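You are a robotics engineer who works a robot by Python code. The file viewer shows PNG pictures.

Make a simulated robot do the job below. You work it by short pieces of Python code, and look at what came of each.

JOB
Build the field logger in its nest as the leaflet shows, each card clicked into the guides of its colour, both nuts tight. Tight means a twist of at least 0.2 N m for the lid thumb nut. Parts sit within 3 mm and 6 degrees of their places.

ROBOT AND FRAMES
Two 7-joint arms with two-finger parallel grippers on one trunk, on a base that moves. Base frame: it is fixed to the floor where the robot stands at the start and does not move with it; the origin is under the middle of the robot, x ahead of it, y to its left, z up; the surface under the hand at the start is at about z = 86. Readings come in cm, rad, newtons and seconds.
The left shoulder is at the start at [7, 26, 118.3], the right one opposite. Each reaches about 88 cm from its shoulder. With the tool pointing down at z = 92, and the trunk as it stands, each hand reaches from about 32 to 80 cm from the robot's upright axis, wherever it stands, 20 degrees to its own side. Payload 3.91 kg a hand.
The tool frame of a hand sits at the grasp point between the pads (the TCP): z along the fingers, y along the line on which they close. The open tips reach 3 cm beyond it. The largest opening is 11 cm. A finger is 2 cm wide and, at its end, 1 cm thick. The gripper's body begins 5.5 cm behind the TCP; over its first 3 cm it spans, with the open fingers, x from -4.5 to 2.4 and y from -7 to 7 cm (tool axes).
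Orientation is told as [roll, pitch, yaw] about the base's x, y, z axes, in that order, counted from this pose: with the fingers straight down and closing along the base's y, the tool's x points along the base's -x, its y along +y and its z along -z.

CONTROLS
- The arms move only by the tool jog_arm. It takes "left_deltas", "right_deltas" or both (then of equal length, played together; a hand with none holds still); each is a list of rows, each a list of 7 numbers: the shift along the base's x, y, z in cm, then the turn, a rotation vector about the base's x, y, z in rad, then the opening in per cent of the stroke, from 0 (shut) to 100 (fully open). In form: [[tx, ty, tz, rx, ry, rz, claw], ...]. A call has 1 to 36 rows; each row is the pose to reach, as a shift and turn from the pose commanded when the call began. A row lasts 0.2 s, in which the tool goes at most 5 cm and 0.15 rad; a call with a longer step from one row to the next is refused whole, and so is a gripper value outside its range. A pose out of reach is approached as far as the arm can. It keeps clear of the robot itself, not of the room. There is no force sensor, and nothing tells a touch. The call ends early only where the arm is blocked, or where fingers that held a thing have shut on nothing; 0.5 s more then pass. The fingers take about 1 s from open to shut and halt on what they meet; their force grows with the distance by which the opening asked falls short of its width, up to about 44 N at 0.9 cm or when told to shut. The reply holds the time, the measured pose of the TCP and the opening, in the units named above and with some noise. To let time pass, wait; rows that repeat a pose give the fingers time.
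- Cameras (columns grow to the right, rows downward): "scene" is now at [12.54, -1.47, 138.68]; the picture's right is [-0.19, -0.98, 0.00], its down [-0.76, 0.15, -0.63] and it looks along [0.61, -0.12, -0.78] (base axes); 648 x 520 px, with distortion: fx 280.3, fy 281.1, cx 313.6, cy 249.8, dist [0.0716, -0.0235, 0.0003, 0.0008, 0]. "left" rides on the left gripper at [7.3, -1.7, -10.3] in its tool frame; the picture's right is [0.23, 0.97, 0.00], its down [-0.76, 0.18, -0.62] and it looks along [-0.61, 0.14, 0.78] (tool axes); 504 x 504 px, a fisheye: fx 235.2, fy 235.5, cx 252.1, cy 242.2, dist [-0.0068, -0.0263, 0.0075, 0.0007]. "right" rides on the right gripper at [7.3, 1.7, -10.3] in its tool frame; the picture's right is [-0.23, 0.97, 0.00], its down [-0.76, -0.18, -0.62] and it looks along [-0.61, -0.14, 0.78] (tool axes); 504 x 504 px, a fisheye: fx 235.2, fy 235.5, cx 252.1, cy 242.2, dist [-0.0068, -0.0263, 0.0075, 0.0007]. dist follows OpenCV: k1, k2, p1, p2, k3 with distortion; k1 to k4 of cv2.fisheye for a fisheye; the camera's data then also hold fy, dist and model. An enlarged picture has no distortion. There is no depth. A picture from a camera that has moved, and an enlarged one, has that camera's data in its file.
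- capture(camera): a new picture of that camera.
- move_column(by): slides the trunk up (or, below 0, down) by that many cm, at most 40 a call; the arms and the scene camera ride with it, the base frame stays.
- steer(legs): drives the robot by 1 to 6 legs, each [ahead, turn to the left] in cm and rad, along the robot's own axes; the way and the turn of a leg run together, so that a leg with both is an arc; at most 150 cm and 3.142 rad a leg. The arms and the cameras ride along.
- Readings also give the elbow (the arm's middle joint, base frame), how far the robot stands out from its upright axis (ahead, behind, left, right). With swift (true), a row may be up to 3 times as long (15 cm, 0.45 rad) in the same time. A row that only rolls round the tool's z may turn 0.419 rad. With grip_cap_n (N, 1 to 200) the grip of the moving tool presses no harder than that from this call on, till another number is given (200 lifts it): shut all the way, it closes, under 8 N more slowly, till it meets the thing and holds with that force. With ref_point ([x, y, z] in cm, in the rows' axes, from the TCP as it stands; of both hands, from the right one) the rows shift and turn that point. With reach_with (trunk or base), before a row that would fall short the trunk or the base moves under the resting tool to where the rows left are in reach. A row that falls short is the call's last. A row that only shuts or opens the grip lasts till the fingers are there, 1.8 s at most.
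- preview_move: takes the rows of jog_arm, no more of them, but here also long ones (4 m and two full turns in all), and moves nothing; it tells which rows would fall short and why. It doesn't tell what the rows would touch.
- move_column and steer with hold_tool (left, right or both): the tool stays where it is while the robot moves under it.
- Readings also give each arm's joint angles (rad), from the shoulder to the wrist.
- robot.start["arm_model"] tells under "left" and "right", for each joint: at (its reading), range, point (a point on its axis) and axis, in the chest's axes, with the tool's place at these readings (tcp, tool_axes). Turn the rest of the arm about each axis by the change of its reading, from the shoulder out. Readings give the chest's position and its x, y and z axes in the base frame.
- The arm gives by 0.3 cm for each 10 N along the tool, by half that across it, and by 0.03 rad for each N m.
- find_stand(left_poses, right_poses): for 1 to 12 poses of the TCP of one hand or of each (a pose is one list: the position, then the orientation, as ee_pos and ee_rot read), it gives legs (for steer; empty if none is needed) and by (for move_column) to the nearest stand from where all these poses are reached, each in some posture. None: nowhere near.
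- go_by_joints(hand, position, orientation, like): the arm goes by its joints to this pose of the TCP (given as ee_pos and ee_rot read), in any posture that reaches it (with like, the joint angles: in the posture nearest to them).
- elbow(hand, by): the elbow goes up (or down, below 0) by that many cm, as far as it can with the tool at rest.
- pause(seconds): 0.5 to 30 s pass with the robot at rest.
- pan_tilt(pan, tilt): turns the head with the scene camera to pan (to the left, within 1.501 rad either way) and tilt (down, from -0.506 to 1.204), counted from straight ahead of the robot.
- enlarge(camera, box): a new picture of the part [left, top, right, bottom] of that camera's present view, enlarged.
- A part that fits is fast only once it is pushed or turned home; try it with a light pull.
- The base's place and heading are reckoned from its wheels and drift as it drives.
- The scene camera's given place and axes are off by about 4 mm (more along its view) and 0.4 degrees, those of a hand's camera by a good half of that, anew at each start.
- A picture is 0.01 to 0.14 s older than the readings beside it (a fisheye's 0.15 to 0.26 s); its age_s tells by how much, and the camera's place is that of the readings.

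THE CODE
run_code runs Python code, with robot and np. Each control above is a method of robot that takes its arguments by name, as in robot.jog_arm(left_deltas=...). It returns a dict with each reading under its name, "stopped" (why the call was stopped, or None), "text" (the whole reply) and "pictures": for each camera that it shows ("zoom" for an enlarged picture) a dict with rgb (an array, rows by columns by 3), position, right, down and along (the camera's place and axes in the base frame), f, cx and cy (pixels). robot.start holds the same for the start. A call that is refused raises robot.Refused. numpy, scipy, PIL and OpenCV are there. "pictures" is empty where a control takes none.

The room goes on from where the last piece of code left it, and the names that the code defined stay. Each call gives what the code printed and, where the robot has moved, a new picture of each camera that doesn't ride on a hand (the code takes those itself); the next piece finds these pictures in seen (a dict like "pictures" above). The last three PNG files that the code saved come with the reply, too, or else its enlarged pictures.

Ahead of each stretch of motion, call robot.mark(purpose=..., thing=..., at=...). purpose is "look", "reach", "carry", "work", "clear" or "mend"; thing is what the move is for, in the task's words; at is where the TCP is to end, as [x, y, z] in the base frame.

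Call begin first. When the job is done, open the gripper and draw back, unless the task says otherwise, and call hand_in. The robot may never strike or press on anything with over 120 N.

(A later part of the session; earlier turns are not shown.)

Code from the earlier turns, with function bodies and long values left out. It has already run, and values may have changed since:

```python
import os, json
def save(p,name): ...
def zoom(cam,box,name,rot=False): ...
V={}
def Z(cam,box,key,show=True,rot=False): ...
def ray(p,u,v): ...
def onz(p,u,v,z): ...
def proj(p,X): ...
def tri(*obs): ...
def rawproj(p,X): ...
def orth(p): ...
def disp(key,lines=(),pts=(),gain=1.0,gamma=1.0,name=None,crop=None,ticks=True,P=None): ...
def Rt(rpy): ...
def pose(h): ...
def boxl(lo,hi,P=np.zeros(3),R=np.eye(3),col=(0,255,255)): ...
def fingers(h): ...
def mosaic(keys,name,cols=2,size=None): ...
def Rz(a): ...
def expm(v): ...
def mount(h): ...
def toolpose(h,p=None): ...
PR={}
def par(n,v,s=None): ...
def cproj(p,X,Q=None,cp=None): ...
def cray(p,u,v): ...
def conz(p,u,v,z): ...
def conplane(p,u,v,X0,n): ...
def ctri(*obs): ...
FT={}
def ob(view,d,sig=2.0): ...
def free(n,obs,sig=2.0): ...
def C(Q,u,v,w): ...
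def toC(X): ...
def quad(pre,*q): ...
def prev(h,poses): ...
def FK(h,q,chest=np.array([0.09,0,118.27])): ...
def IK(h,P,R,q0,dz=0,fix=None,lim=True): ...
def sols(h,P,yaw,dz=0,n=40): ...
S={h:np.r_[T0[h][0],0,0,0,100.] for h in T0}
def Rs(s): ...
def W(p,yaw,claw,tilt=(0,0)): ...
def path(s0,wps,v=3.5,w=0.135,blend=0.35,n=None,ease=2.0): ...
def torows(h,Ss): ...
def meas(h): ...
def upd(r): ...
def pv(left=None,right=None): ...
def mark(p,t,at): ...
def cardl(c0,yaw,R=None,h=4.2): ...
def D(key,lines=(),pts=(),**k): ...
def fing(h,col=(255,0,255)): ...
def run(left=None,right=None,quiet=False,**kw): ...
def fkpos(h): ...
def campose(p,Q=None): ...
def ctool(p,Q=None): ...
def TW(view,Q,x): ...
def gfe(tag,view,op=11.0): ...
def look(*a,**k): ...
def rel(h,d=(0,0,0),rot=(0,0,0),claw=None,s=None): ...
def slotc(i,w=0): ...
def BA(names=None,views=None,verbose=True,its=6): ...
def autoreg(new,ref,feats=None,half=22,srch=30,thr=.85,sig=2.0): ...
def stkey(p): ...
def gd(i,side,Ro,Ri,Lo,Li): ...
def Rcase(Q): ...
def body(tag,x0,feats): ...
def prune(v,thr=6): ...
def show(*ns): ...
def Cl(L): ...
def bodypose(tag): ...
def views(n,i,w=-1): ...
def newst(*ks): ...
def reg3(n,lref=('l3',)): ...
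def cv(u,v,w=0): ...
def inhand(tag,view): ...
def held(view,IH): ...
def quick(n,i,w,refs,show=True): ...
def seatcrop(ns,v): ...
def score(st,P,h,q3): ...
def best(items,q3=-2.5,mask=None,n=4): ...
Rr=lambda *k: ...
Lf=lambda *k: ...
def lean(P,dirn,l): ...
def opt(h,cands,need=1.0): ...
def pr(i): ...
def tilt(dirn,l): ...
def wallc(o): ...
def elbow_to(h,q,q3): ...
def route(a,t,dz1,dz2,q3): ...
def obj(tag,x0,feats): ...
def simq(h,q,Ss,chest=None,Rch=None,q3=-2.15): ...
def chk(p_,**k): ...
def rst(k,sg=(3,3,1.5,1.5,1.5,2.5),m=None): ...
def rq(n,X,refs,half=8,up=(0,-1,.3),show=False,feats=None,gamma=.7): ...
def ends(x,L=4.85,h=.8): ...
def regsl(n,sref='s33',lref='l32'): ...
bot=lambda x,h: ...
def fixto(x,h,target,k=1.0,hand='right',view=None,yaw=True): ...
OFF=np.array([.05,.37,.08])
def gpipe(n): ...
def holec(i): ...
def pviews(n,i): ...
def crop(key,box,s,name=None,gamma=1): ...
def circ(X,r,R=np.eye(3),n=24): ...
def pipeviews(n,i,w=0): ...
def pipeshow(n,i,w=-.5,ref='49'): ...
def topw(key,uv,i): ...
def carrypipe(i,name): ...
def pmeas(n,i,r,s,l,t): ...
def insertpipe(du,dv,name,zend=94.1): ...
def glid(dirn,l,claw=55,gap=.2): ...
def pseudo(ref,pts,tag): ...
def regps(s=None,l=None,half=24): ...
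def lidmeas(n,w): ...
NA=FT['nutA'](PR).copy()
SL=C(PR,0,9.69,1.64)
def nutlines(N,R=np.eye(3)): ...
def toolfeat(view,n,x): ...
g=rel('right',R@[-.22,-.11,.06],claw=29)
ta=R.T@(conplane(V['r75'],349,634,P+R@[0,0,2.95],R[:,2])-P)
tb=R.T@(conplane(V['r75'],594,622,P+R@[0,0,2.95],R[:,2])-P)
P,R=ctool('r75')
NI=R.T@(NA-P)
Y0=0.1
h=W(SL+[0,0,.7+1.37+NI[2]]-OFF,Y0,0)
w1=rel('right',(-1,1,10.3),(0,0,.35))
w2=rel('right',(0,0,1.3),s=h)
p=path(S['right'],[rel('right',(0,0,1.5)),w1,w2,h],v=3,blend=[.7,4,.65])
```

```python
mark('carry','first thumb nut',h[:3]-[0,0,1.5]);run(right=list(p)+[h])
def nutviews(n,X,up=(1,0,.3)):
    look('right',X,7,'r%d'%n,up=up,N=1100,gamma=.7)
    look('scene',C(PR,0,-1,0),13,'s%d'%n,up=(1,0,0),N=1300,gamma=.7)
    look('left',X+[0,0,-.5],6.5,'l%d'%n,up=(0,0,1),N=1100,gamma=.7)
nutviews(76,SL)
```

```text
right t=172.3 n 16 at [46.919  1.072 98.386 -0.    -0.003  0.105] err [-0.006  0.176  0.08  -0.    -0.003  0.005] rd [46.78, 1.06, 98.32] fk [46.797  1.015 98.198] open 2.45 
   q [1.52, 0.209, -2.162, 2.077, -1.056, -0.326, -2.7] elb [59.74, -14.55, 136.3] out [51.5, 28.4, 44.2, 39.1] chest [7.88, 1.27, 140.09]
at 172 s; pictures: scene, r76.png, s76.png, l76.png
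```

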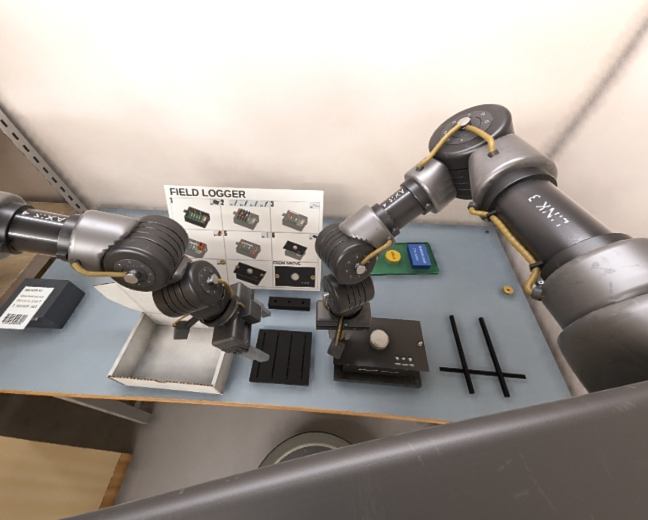

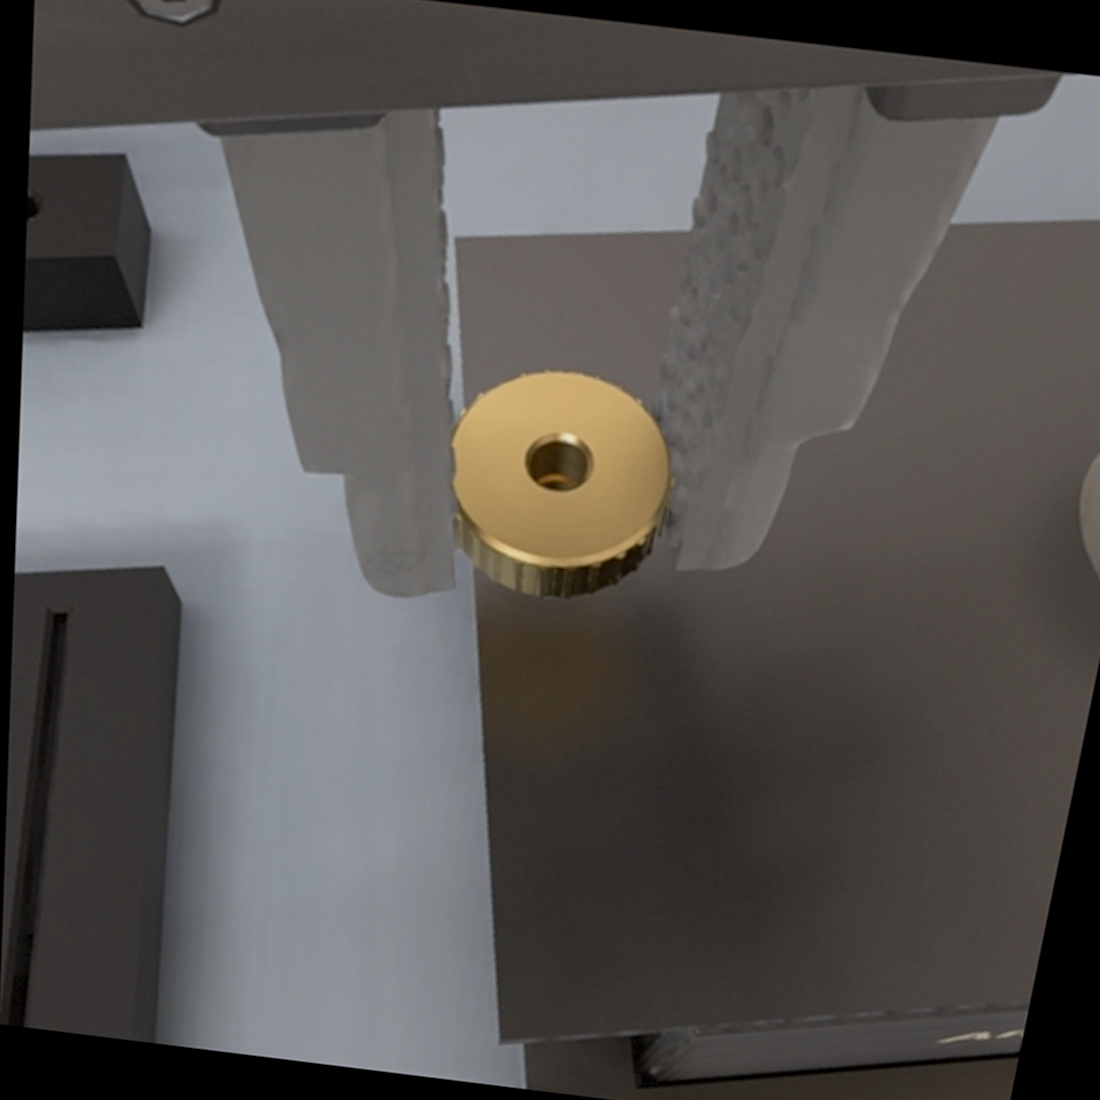

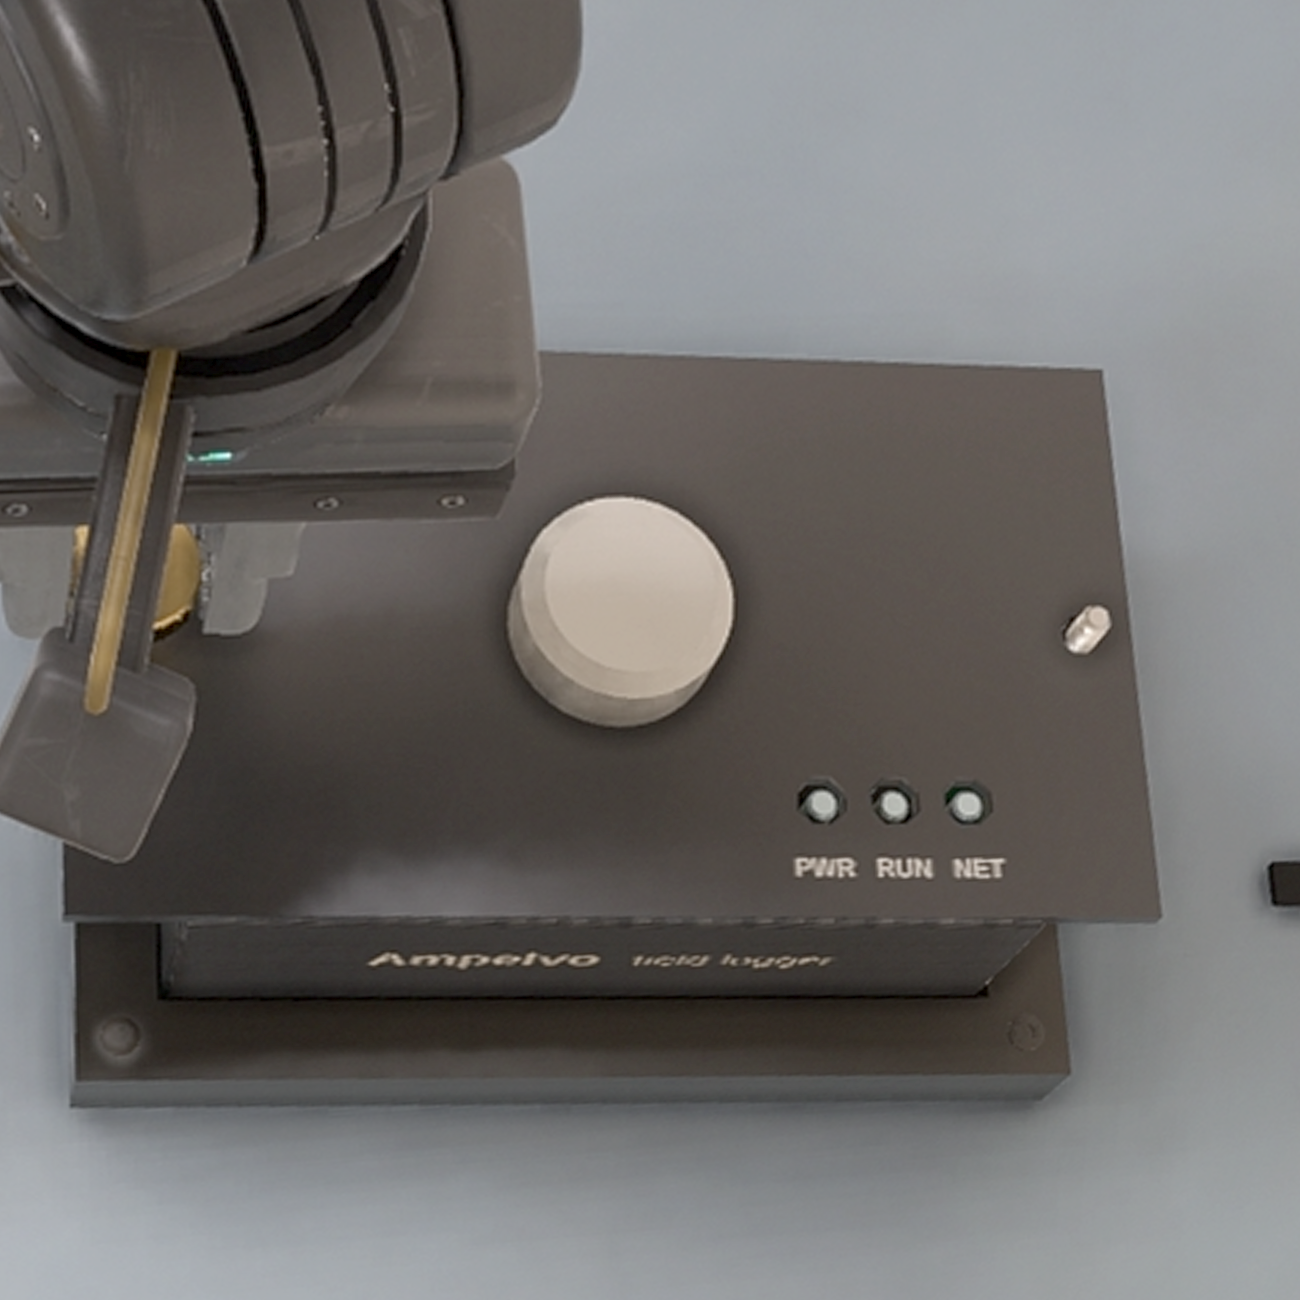

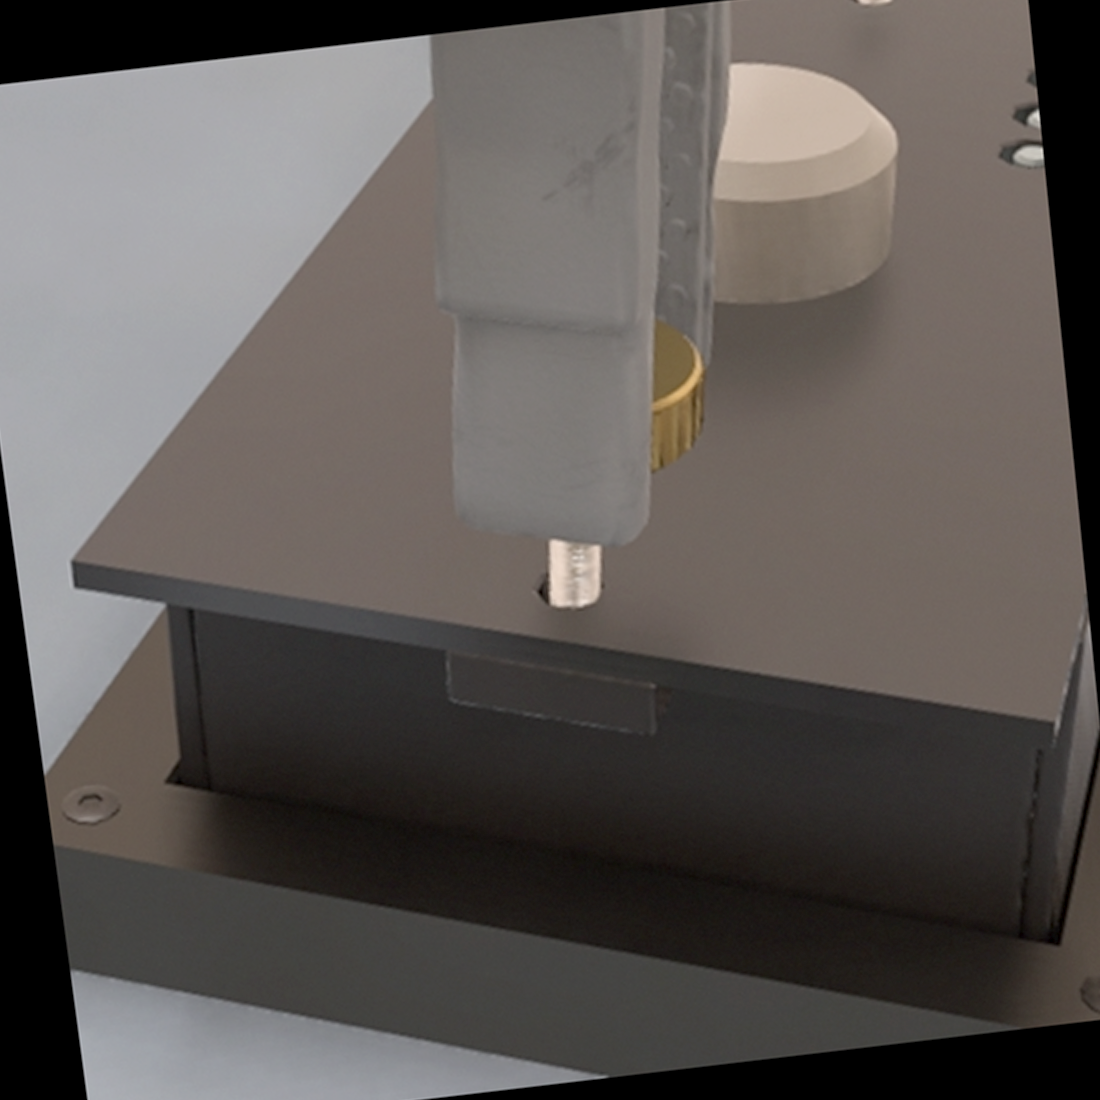

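```python
regps('s76');rst('r76',m=[0,.27,.1,0,0,0]);rst('l76',m=PR['st_l73'])
ob('r76',{'t73BL':(455,237),'t73FL':(499,1039)});ob('r76',{'prFRt':(114,256),'prFRb':(142,326)},4)
ob('l76',{'t73BL':(72,560),'t73FL':(1055,722)})
ob('s76',{'t73'+k:v for k,v in dict(BR=(1102,370),FR=(1161,916),FL=(64,915)).items()})
toolfeat('r76','tip76b',tb);ob('s76',{'tip76b':(202,633)})
BA(['st'],['r76','s76','l76'],its=15);show('st_r76')
def nutrep(k,uv=None):
    P,R=ctool(k)
    if uv is not None:print('in hand',R.T@(conplane(V[k],*uv,P+R@NI,R[:,2])-P))
    N=P+R@NI;print('true-cmd',P-S['right'][:3],'top',toC(N),'bottom',toC(N+R[:,2]*1.37));return N,R@np.diag([1,-1,-1])
N,Rn=nutrep('r76',(559.5,464))
D('l76',nutlines(N,Rn)+[circ(SL,.3),circ(C(PR,0,9.69,.38),.3)],crop=(400,280,800,680))
D('s76',nutlines(N,Rn),crop=(0,450,300,750))
```

```text
auto s76 7 / 9
s76 7 rms 1.8 []; 
s76 11 rms 2.0 [('ps6', [1.5, -5.4])]; r76 4 rms 2.0 []; l76 2 rms 0.4 []; 
st_r76 [-0.1311, 0.2134, -0.0198, -0.0008, 0.0025, 0.0014] +- [0.025, 0.023, 0.052, 0.003, 0.003, 0.002]
in hand [-0.007  0.014  1.933]
true-cmd [-0.137  0.389  0.061] top [-0.183  9.729  3.691] bottom [-0.182  9.728  2.321]
at 172 s; pictures: l76.png, s76.png
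```

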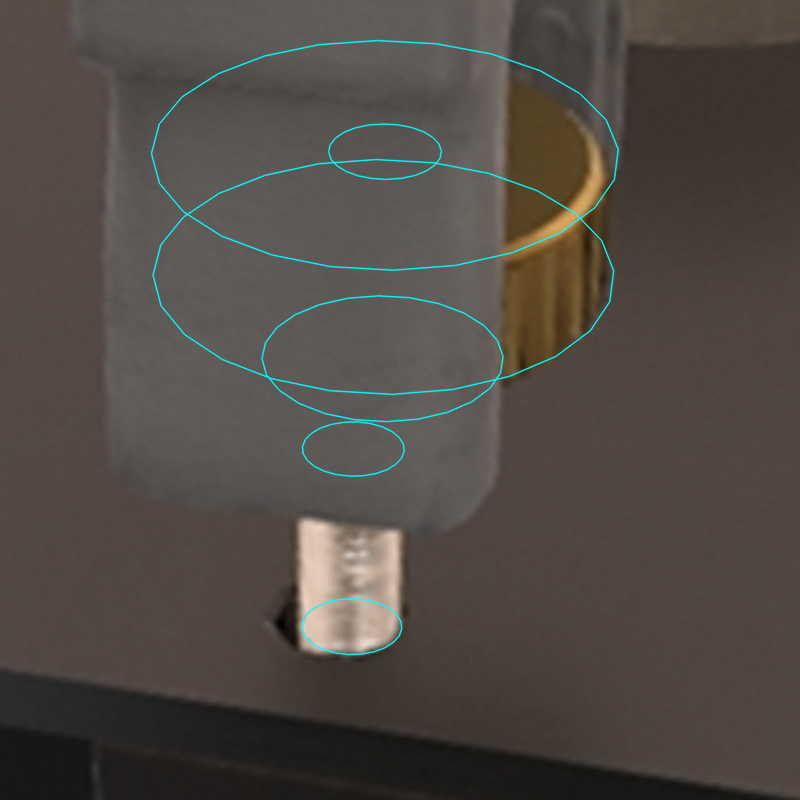

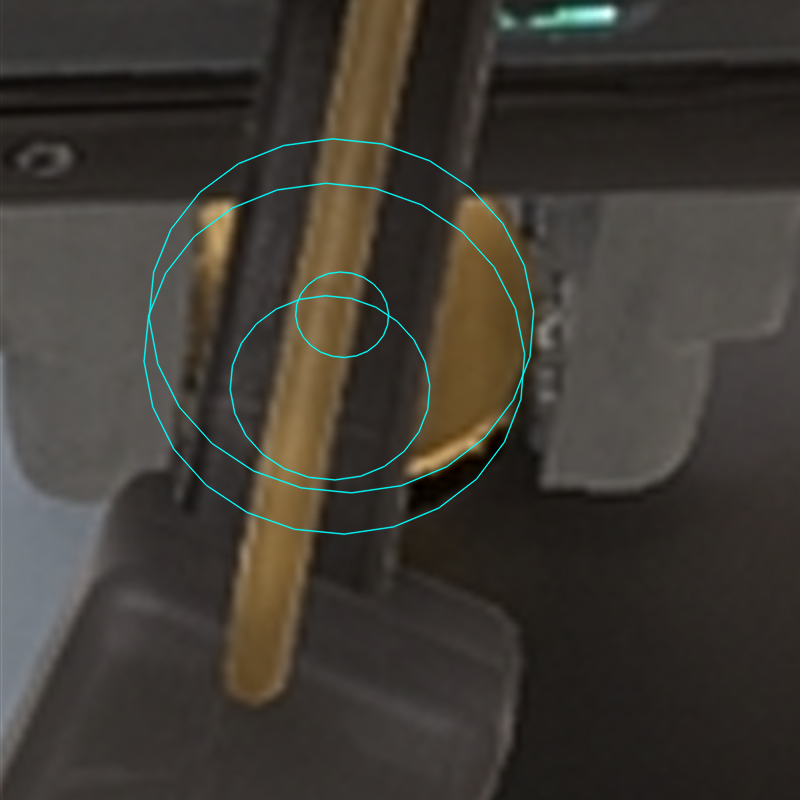

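```python
g=rel('right',cv(.14,-.03,-.42));run(right=[g,g])
nutviews(77,SL)
regps('s77');rst('r77',m=PR['st_r76']);rst('l77',m=PR['st_l76'])
autoreg('r77','r76',['t73BL','t73FL','prFRt','prFRb'],half=20,srch=25,thr=.8);autoreg('l77','l76',['t73BL','t73FL'],half=18,srch=20,thr=.8)
BA(['st'],['r77','l77'],its=15)
N,Rn=nutrep('r77')
D('l77',nutlines(N,Rn)+[circ(SL,.3),circ(C(PR,0,9.69,.38),.3)],crop=(400,280,800,680))
P,R=ctool('r77');D('s77',nutlines(N,Rn),[P+R@tb],crop=(0,450,300,750))
```

```text
right t=172.9 n 2 at [47.141  1.053 97.808 -0.001 -0.004  0.104] err [ 0.075  0.179 -0.077 -0.001 -0.004  0.004] rd [47.02, 1.0, 97.9] fk [47.022  1.105 97.772] open 2.45 
   q [1.511, 0.211, -2.164, 2.061, -1.051, -0.328, -2.716] elb [59.84, -14.63, 136.3] out [51.5, 28.4, 44.2, 39.0] chest [7.89, 1.31, 140.09]
auto s77 7 / 9
s77 7 rms 0.7 []; 
auto r77 4 / 4
auto l77 2 / 2
r77 4 rms 3.3 [('t73BL', [-4.3, -2.9])]; l77 2 rms 0.2 []; 
true-cmd [-0.147  0.363  0.158] top [-0.047  9.674  3.368] bottom [-0.041  9.672  1.998]
at 173 s; pictures: scene, r77.png, l77.png, s77.png
```

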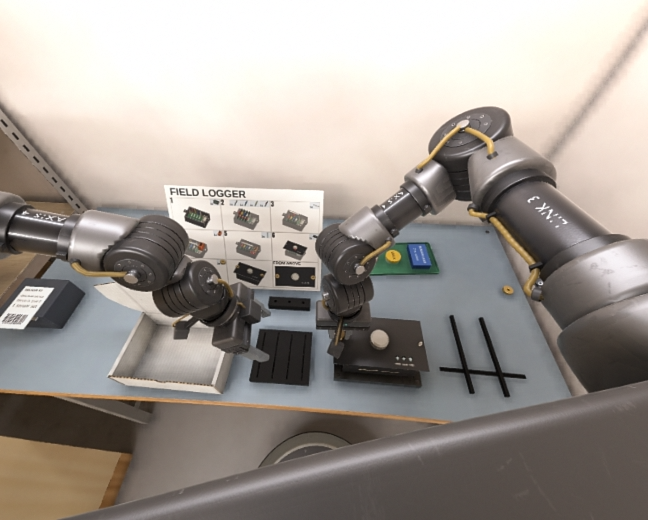

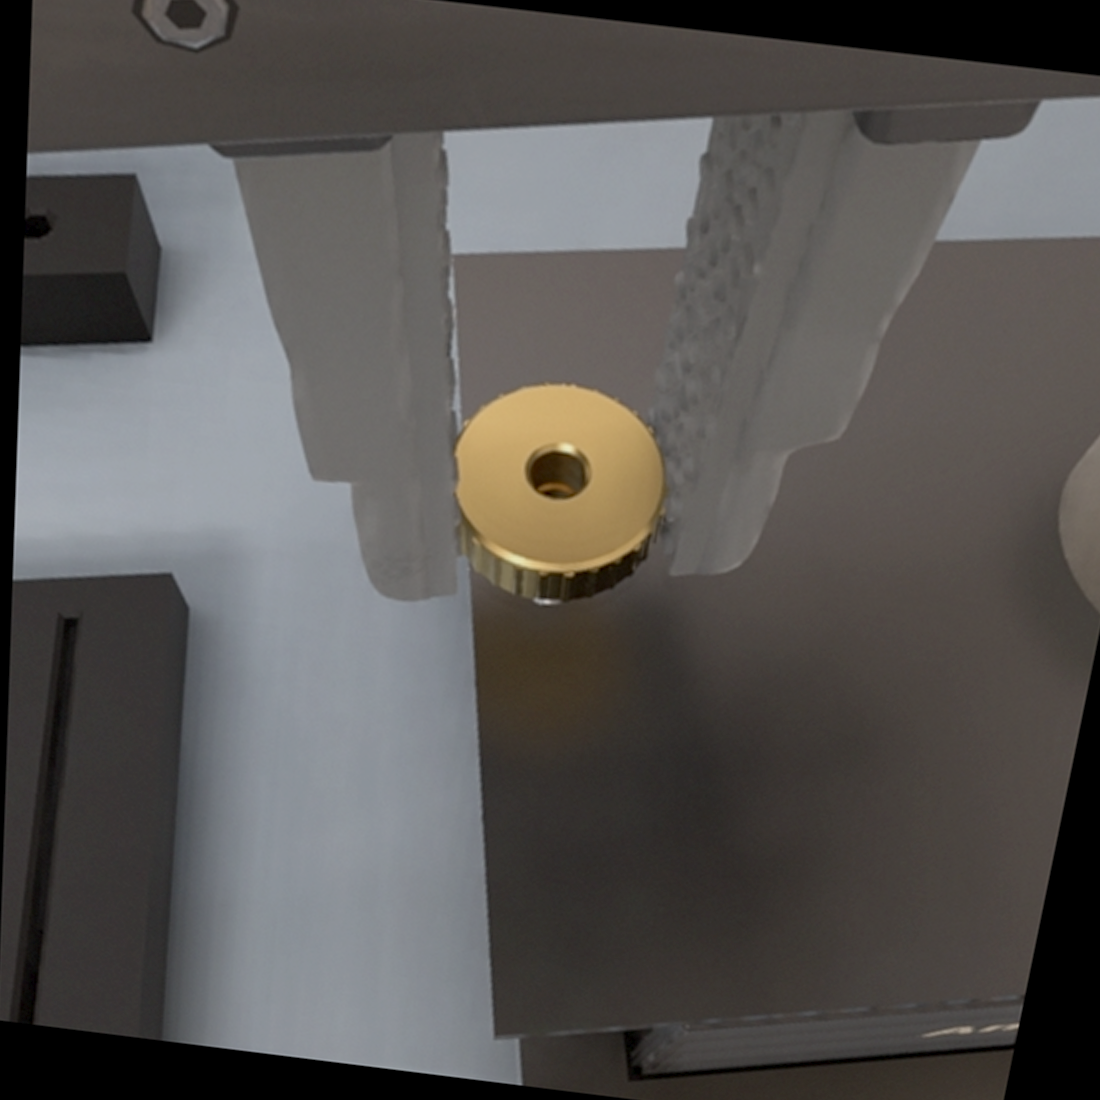

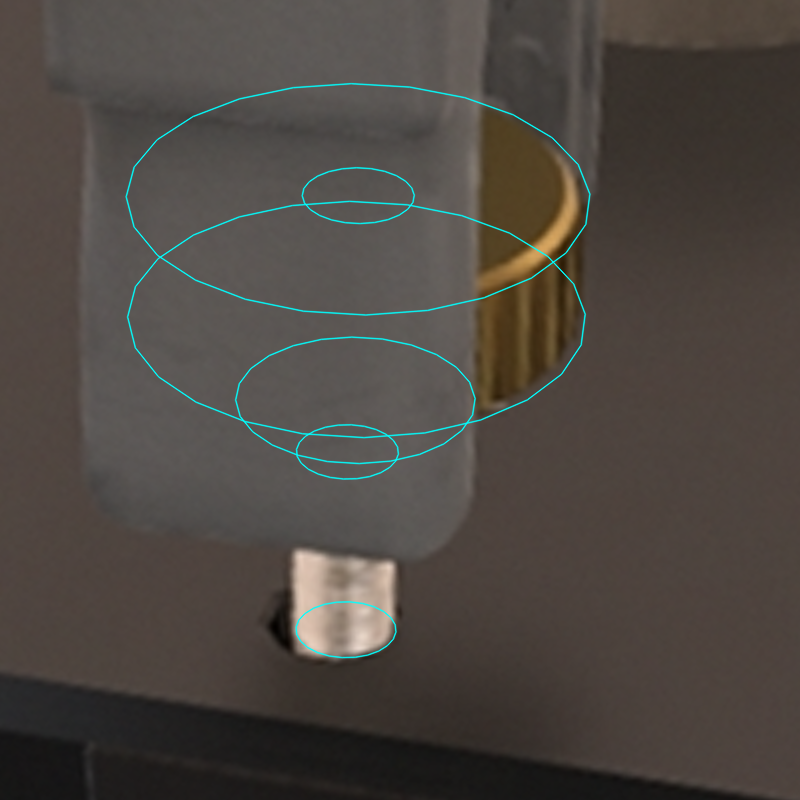

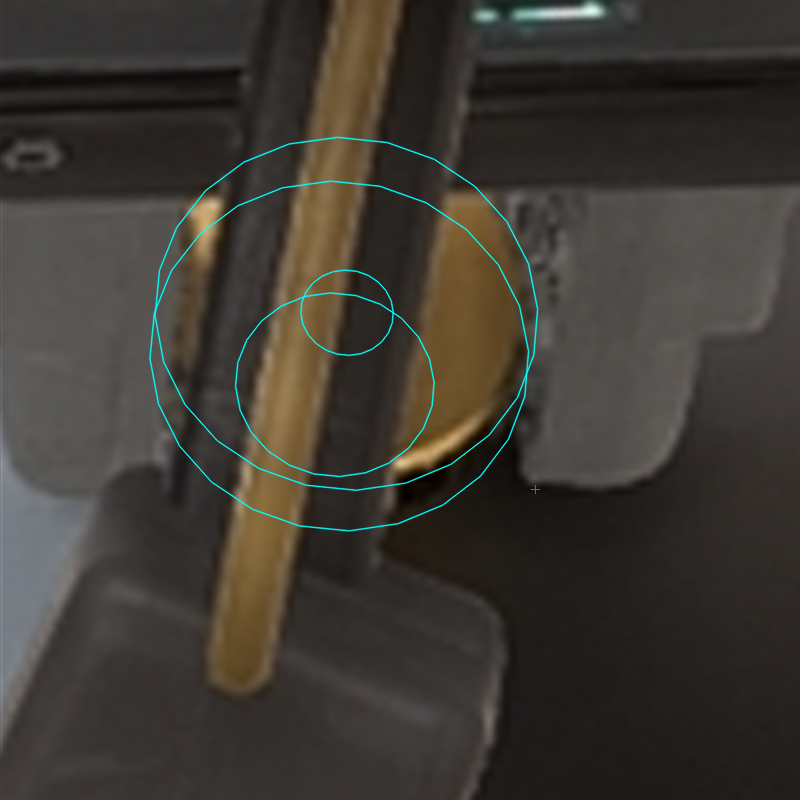

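```python
FT['studLf']=lambda Q:C(Q,-.3,9.69,.37)
ob('r77',{'t73BL':(453,254),'t73FL':(495,1033),'studLf':(546,604)})
toolfeat('r77','tip77b',tb);ob('s77',{'tip77b':(524*.375,450+484*.375)},3)
BA(['st'],['r77','s77','l77'],its=15);N,Rn=nutrep('r77')
print(cproj(V['r77'],FT['studLf'](PR)))
D('r77',[circ(C(PR,0,9.69,.38),.3)],crop=(440,430,680,670))
```

```text
s77 8 rms 1.6 []; r77 5 rms 2.3 []; l77 2 rms 0.2 []; 
true-cmd [-0.147  0.357  0.182] top [-0.05   9.668  3.392] bottom [-0.045  9.666  2.022]
[547.052 602.911]
at 173 s; pictures: r77.png
```

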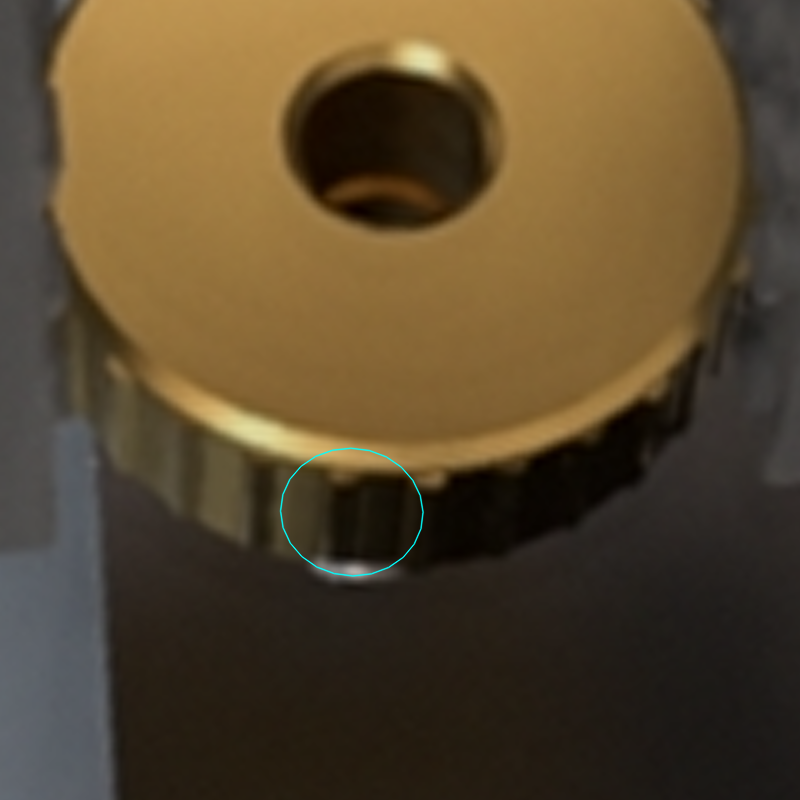

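```python
rows=[rel('right',cv(.03,0,z)) for z in (-.25,-.5,-.7,-.9,-.9)];run(right=rows)
def nutreg(n,ref,feats,X):
    nutviews(n,X);r,l='r%d'%n,'l%d'%n
    rst(r,m=PR['st_'+ref]);rst(l,m=PR['st_l76'])
    autoreg(r,ref,feats,half=20,srch=25,thr=.8);autoreg(l,'l76',['t73BL','t73FL'],half=18,srch=20,thr=.8)
    BA(['st'],[r,l],its=15);N,Rn=nutrep(r)
    D(l,nutlines(N,Rn)+[circ(X,.3)]);os.remove('s%d.png'%n)
nutreg(78,'r77',['t73BL','t73FL','prFRt','prFRb'],SL)
```

```text
right t=173.9 n 5 at [46.956  1.03  96.951 -0.001 -0.004  0.106] err [-0.14   0.154 -0.034 -0.001 -0.004  0.006] rd [47.03, 1.02, 96.85] fk [46.982  1.099 96.912] open 2.45 
   q [1.489, 0.211, -2.173, 2.037, -1.038, -0.342, -2.74] elb [59.51, -14.83, 135.03] out [51.3, 28.4, 44.2, 38.9] chest [7.79, 1.29, 140.22]
auto r78 4 / 4
auto l78 2 / 2
r78 4 rms 1.0 []; l78 2 rms 0.4 []; 
true-cmd [-0.195  0.355  0.138] top [-0.07   9.665  2.448] bottom [-0.066  9.661  1.078]
at 174 s; pictures: scene, r78.png, l78.png
```

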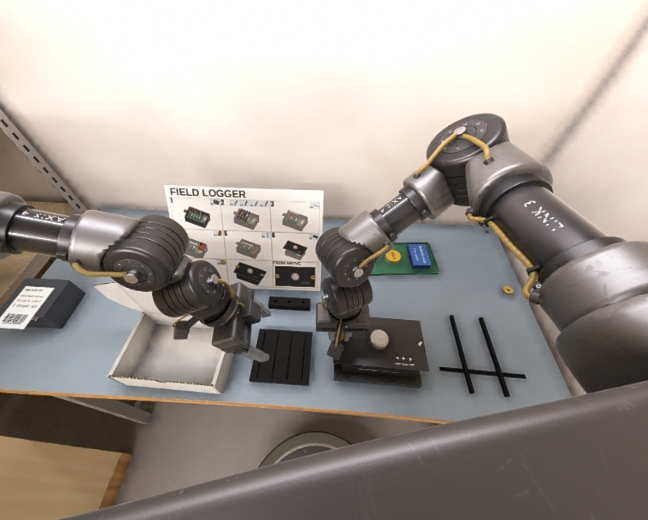

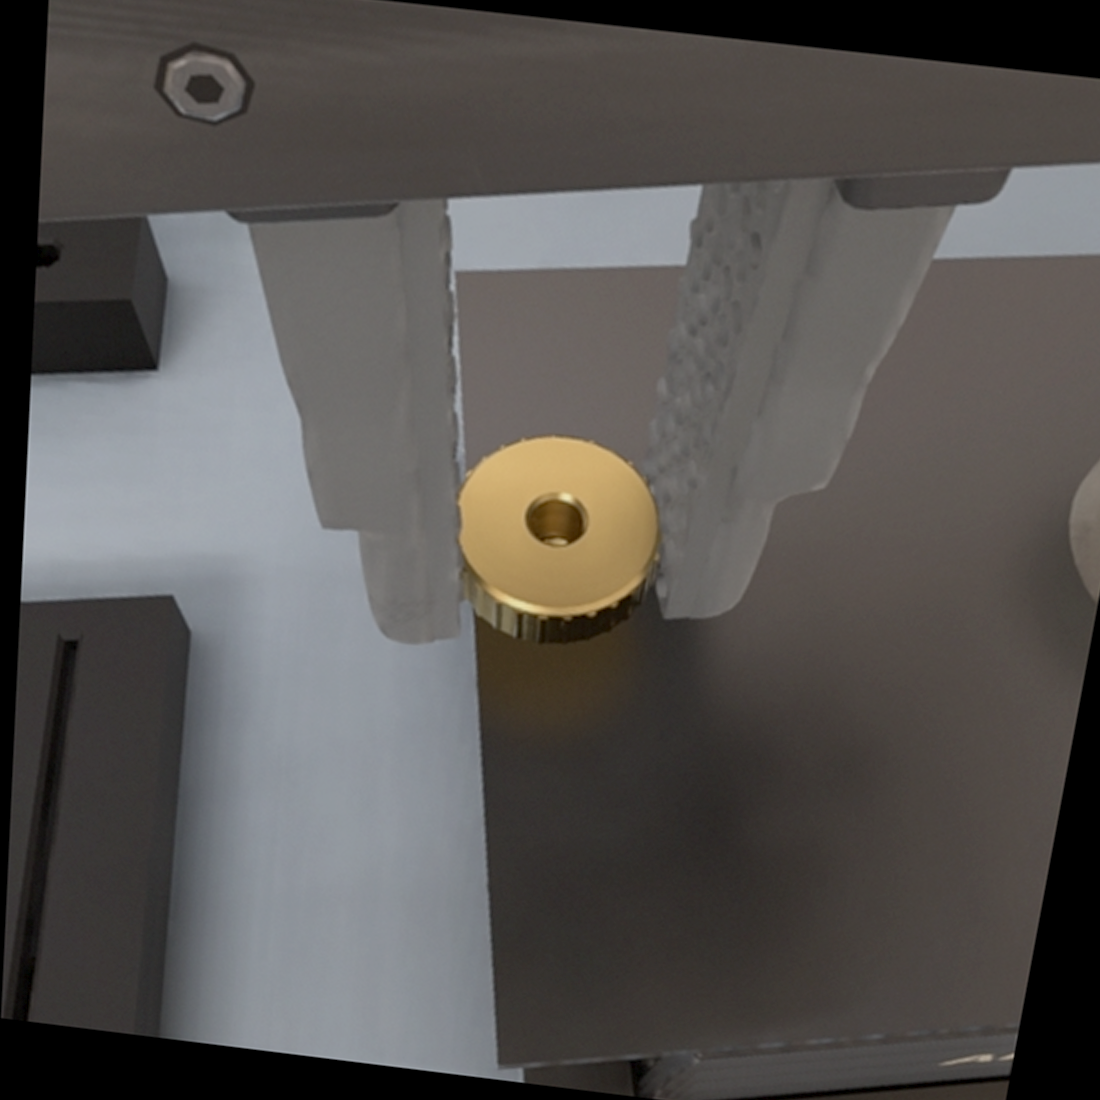

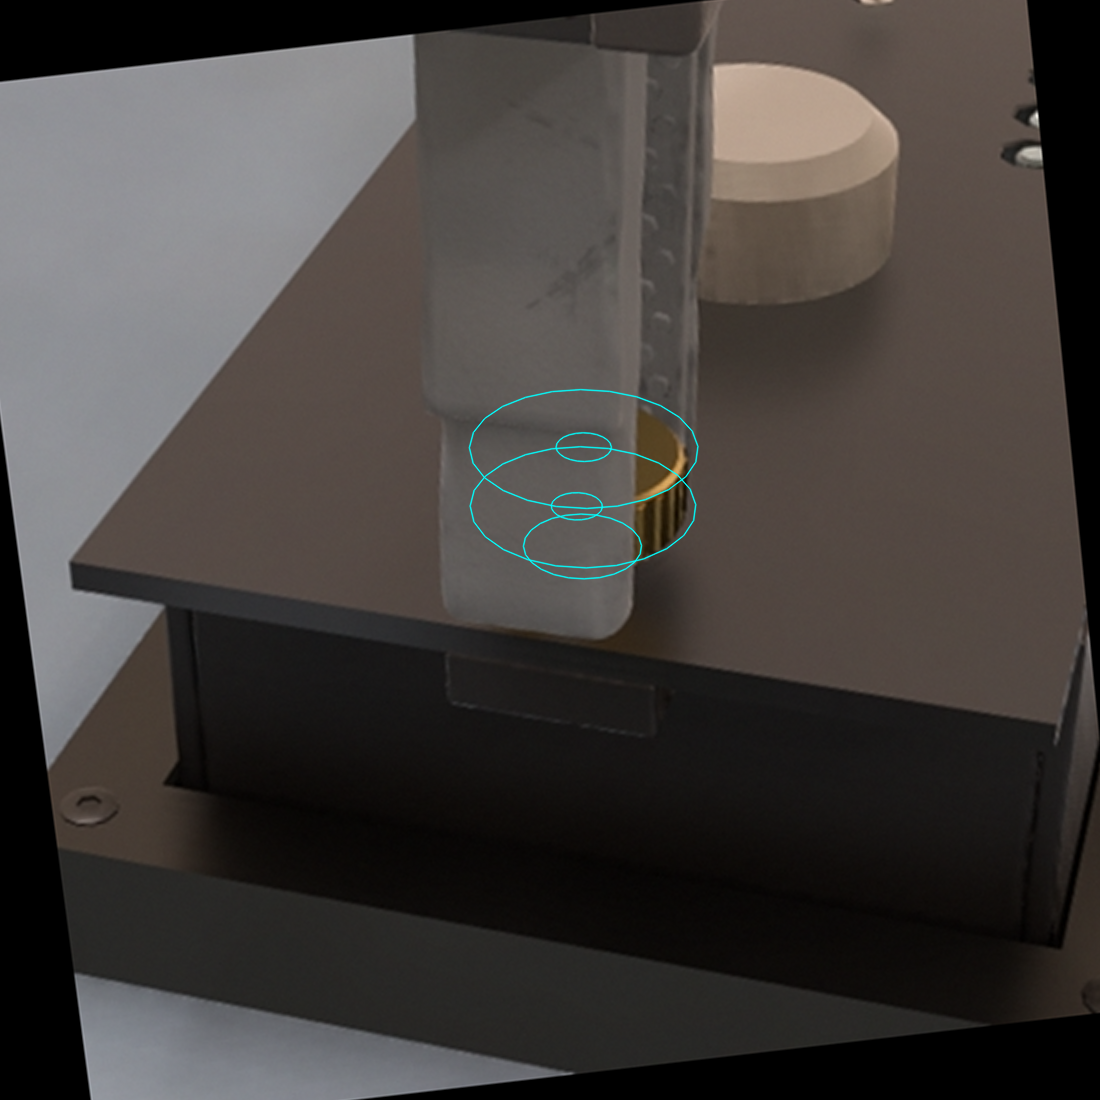

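```python
rows=[rel('right',cv(0,0,z)) for z in (-.3,-.55,-.55)];run(right=rows)
nutreg(79,'r78',['t73BL','t73FL','prFRt','prFRb'],SL)
```

```text
right t=174.6 n 3 at [47.101  1.146 96.753 -0.001 -0.006  0.104] err [ 0.005  0.269  0.318 -0.001 -0.006  0.004] rd [47.02, 1.02, 96.84] fk [46.916  1.104 96.939] open 2.45 
   q [1.487, 0.209, -2.173, 2.033, -1.04, -0.342, -2.742] elb [59.51, -14.83, 135.03] out [51.2, 28.4, 44.3, 38.9] chest [7.65, 1.27, 140.3]
auto r79 3 / 3
auto l79 2 / 2
r79 3 rms 0.9 []; l79 2 rms 0.6 []; 
true-cmd [-0.173  0.385  0.456] top [-0.043  9.694  2.216] bottom [-0.038  9.689  0.846]
at 175 s; pictures: scene, r79.png, l79.png
```

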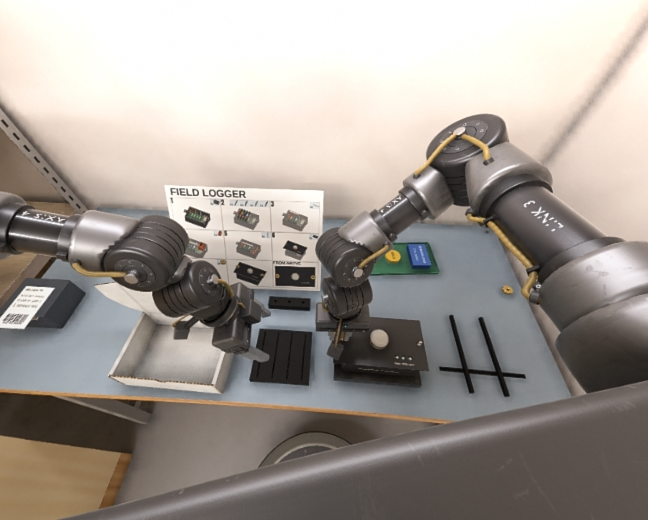

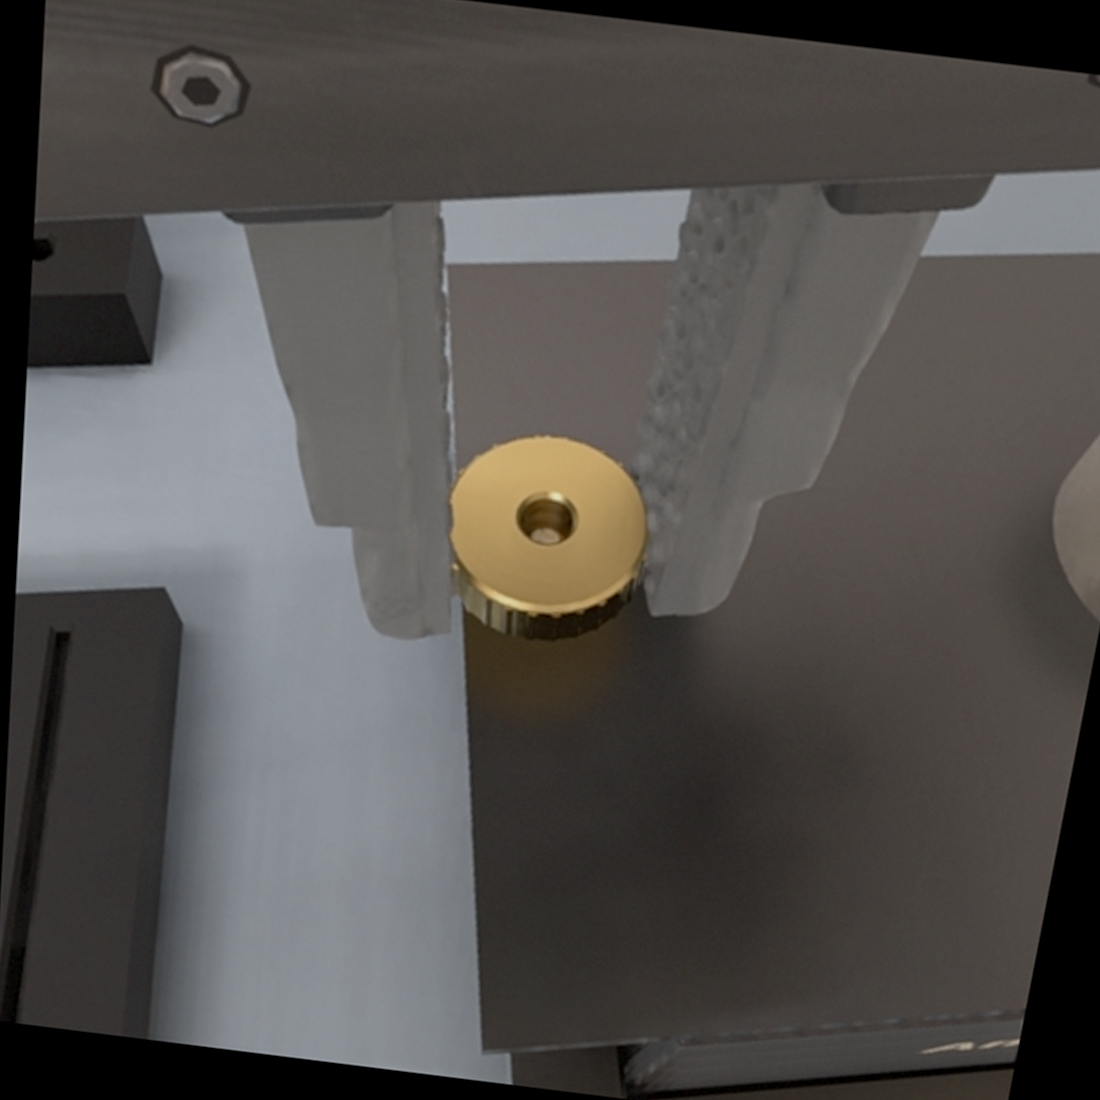

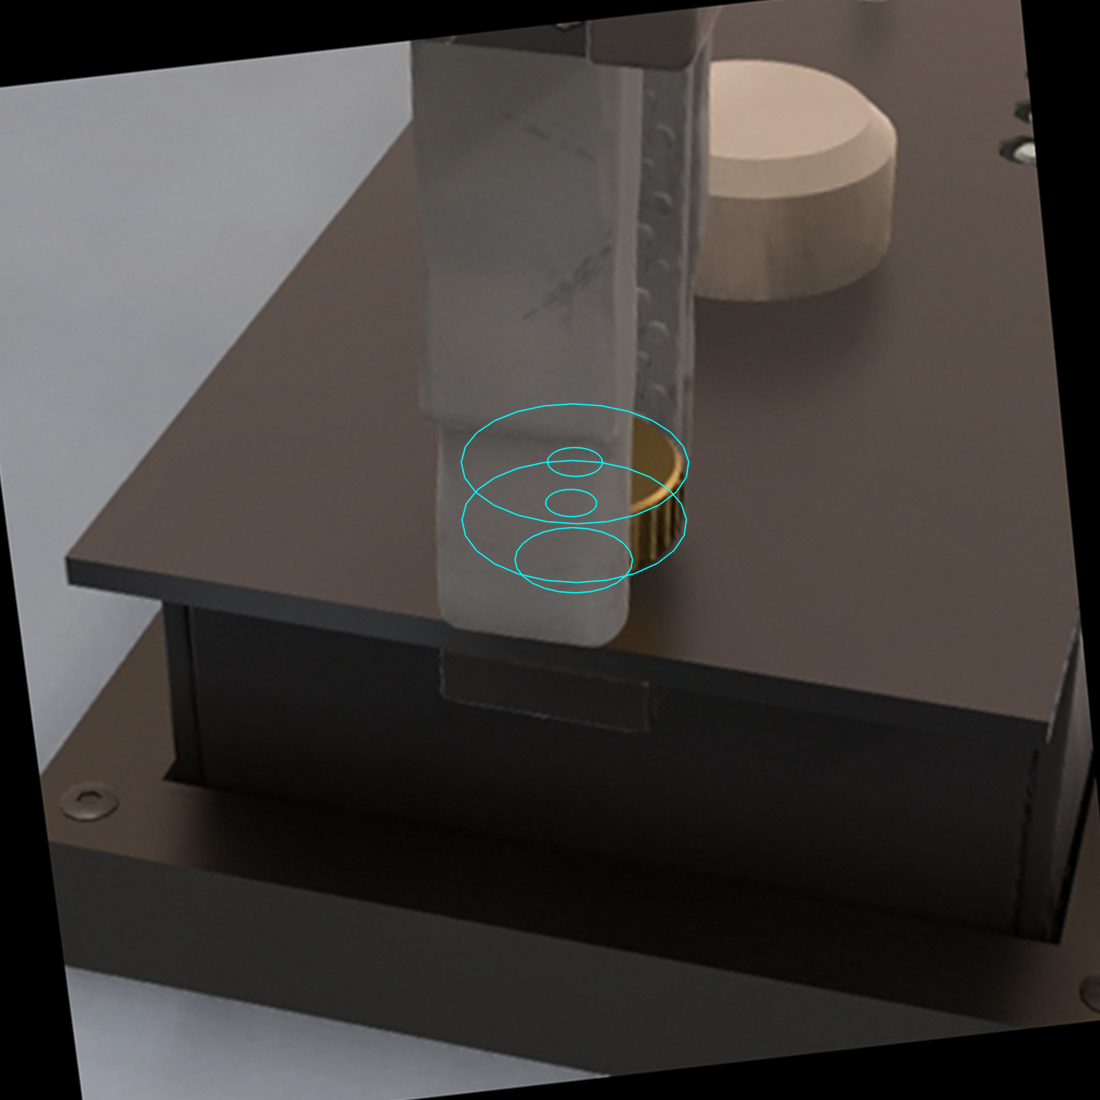

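```python
c=robot.capture(camera='right')['pictures']['right'];a=c['rgb'].astype(int);m=(a[...,0]>a[...,2]+60)&(a[...,0]>120);m[:100]=0;m[330:]=0;m[:,:120]=0;m[:,380:]=0
yy,xx=np.nonzero(m);cx,cy=int(np.median(xx)),int(np.median(yy));NBOX=[cx-42,cy-40,cx+42,cy+44];print(NBOX)
Z0=zoom('right',NBOX,'z0.png')
def turn(ang,dz=0,step=.3,quiet=False,**kw):
    n=int(np.ceil(abs(ang)/step))+1;k=np.arange(n)+.5;sp=np.minimum(1,np.minimum(k,n-k));u=np.cumsum(sp)/sp.sum()
    rows=[rel('right',(0,0,dz*t),(0,0,ang*t)) for t in u];return run(right=rows+[rows[-1]],quiet=quiet,**kw)
mark('work','first thumb nut',S['right'][:3]);turn(-1.6)
Z1=zoom('right',NBOX,'z1.png')
look('left',SL+[0,0,-.5],6.5,'l80',up=(0,0,1),N=1100,gamma=.7);
```

```text
[214, 171, 298, 255]
right t=176.4 n 8 at [47.072  1.111 96.884 -0.008 -0.002 -1.496] err [-0.024  0.234  0.448 -0.008 -0.002  0.004] rd [47.05, 1.05, 96.8] fk [46.905  1.106 96.888] open 2.43 
   q [1.408, 0.255, -2.046, 2.021, -1.169, -0.358, -1.166] elb [59.26, -16.29, 132.65] out [50.7, 28.4, 44.2, 40.1] chest [7.7, 1.27, 140.26]
at 176 s; pictures: scene, z0.png, z1.png, l80.png
```

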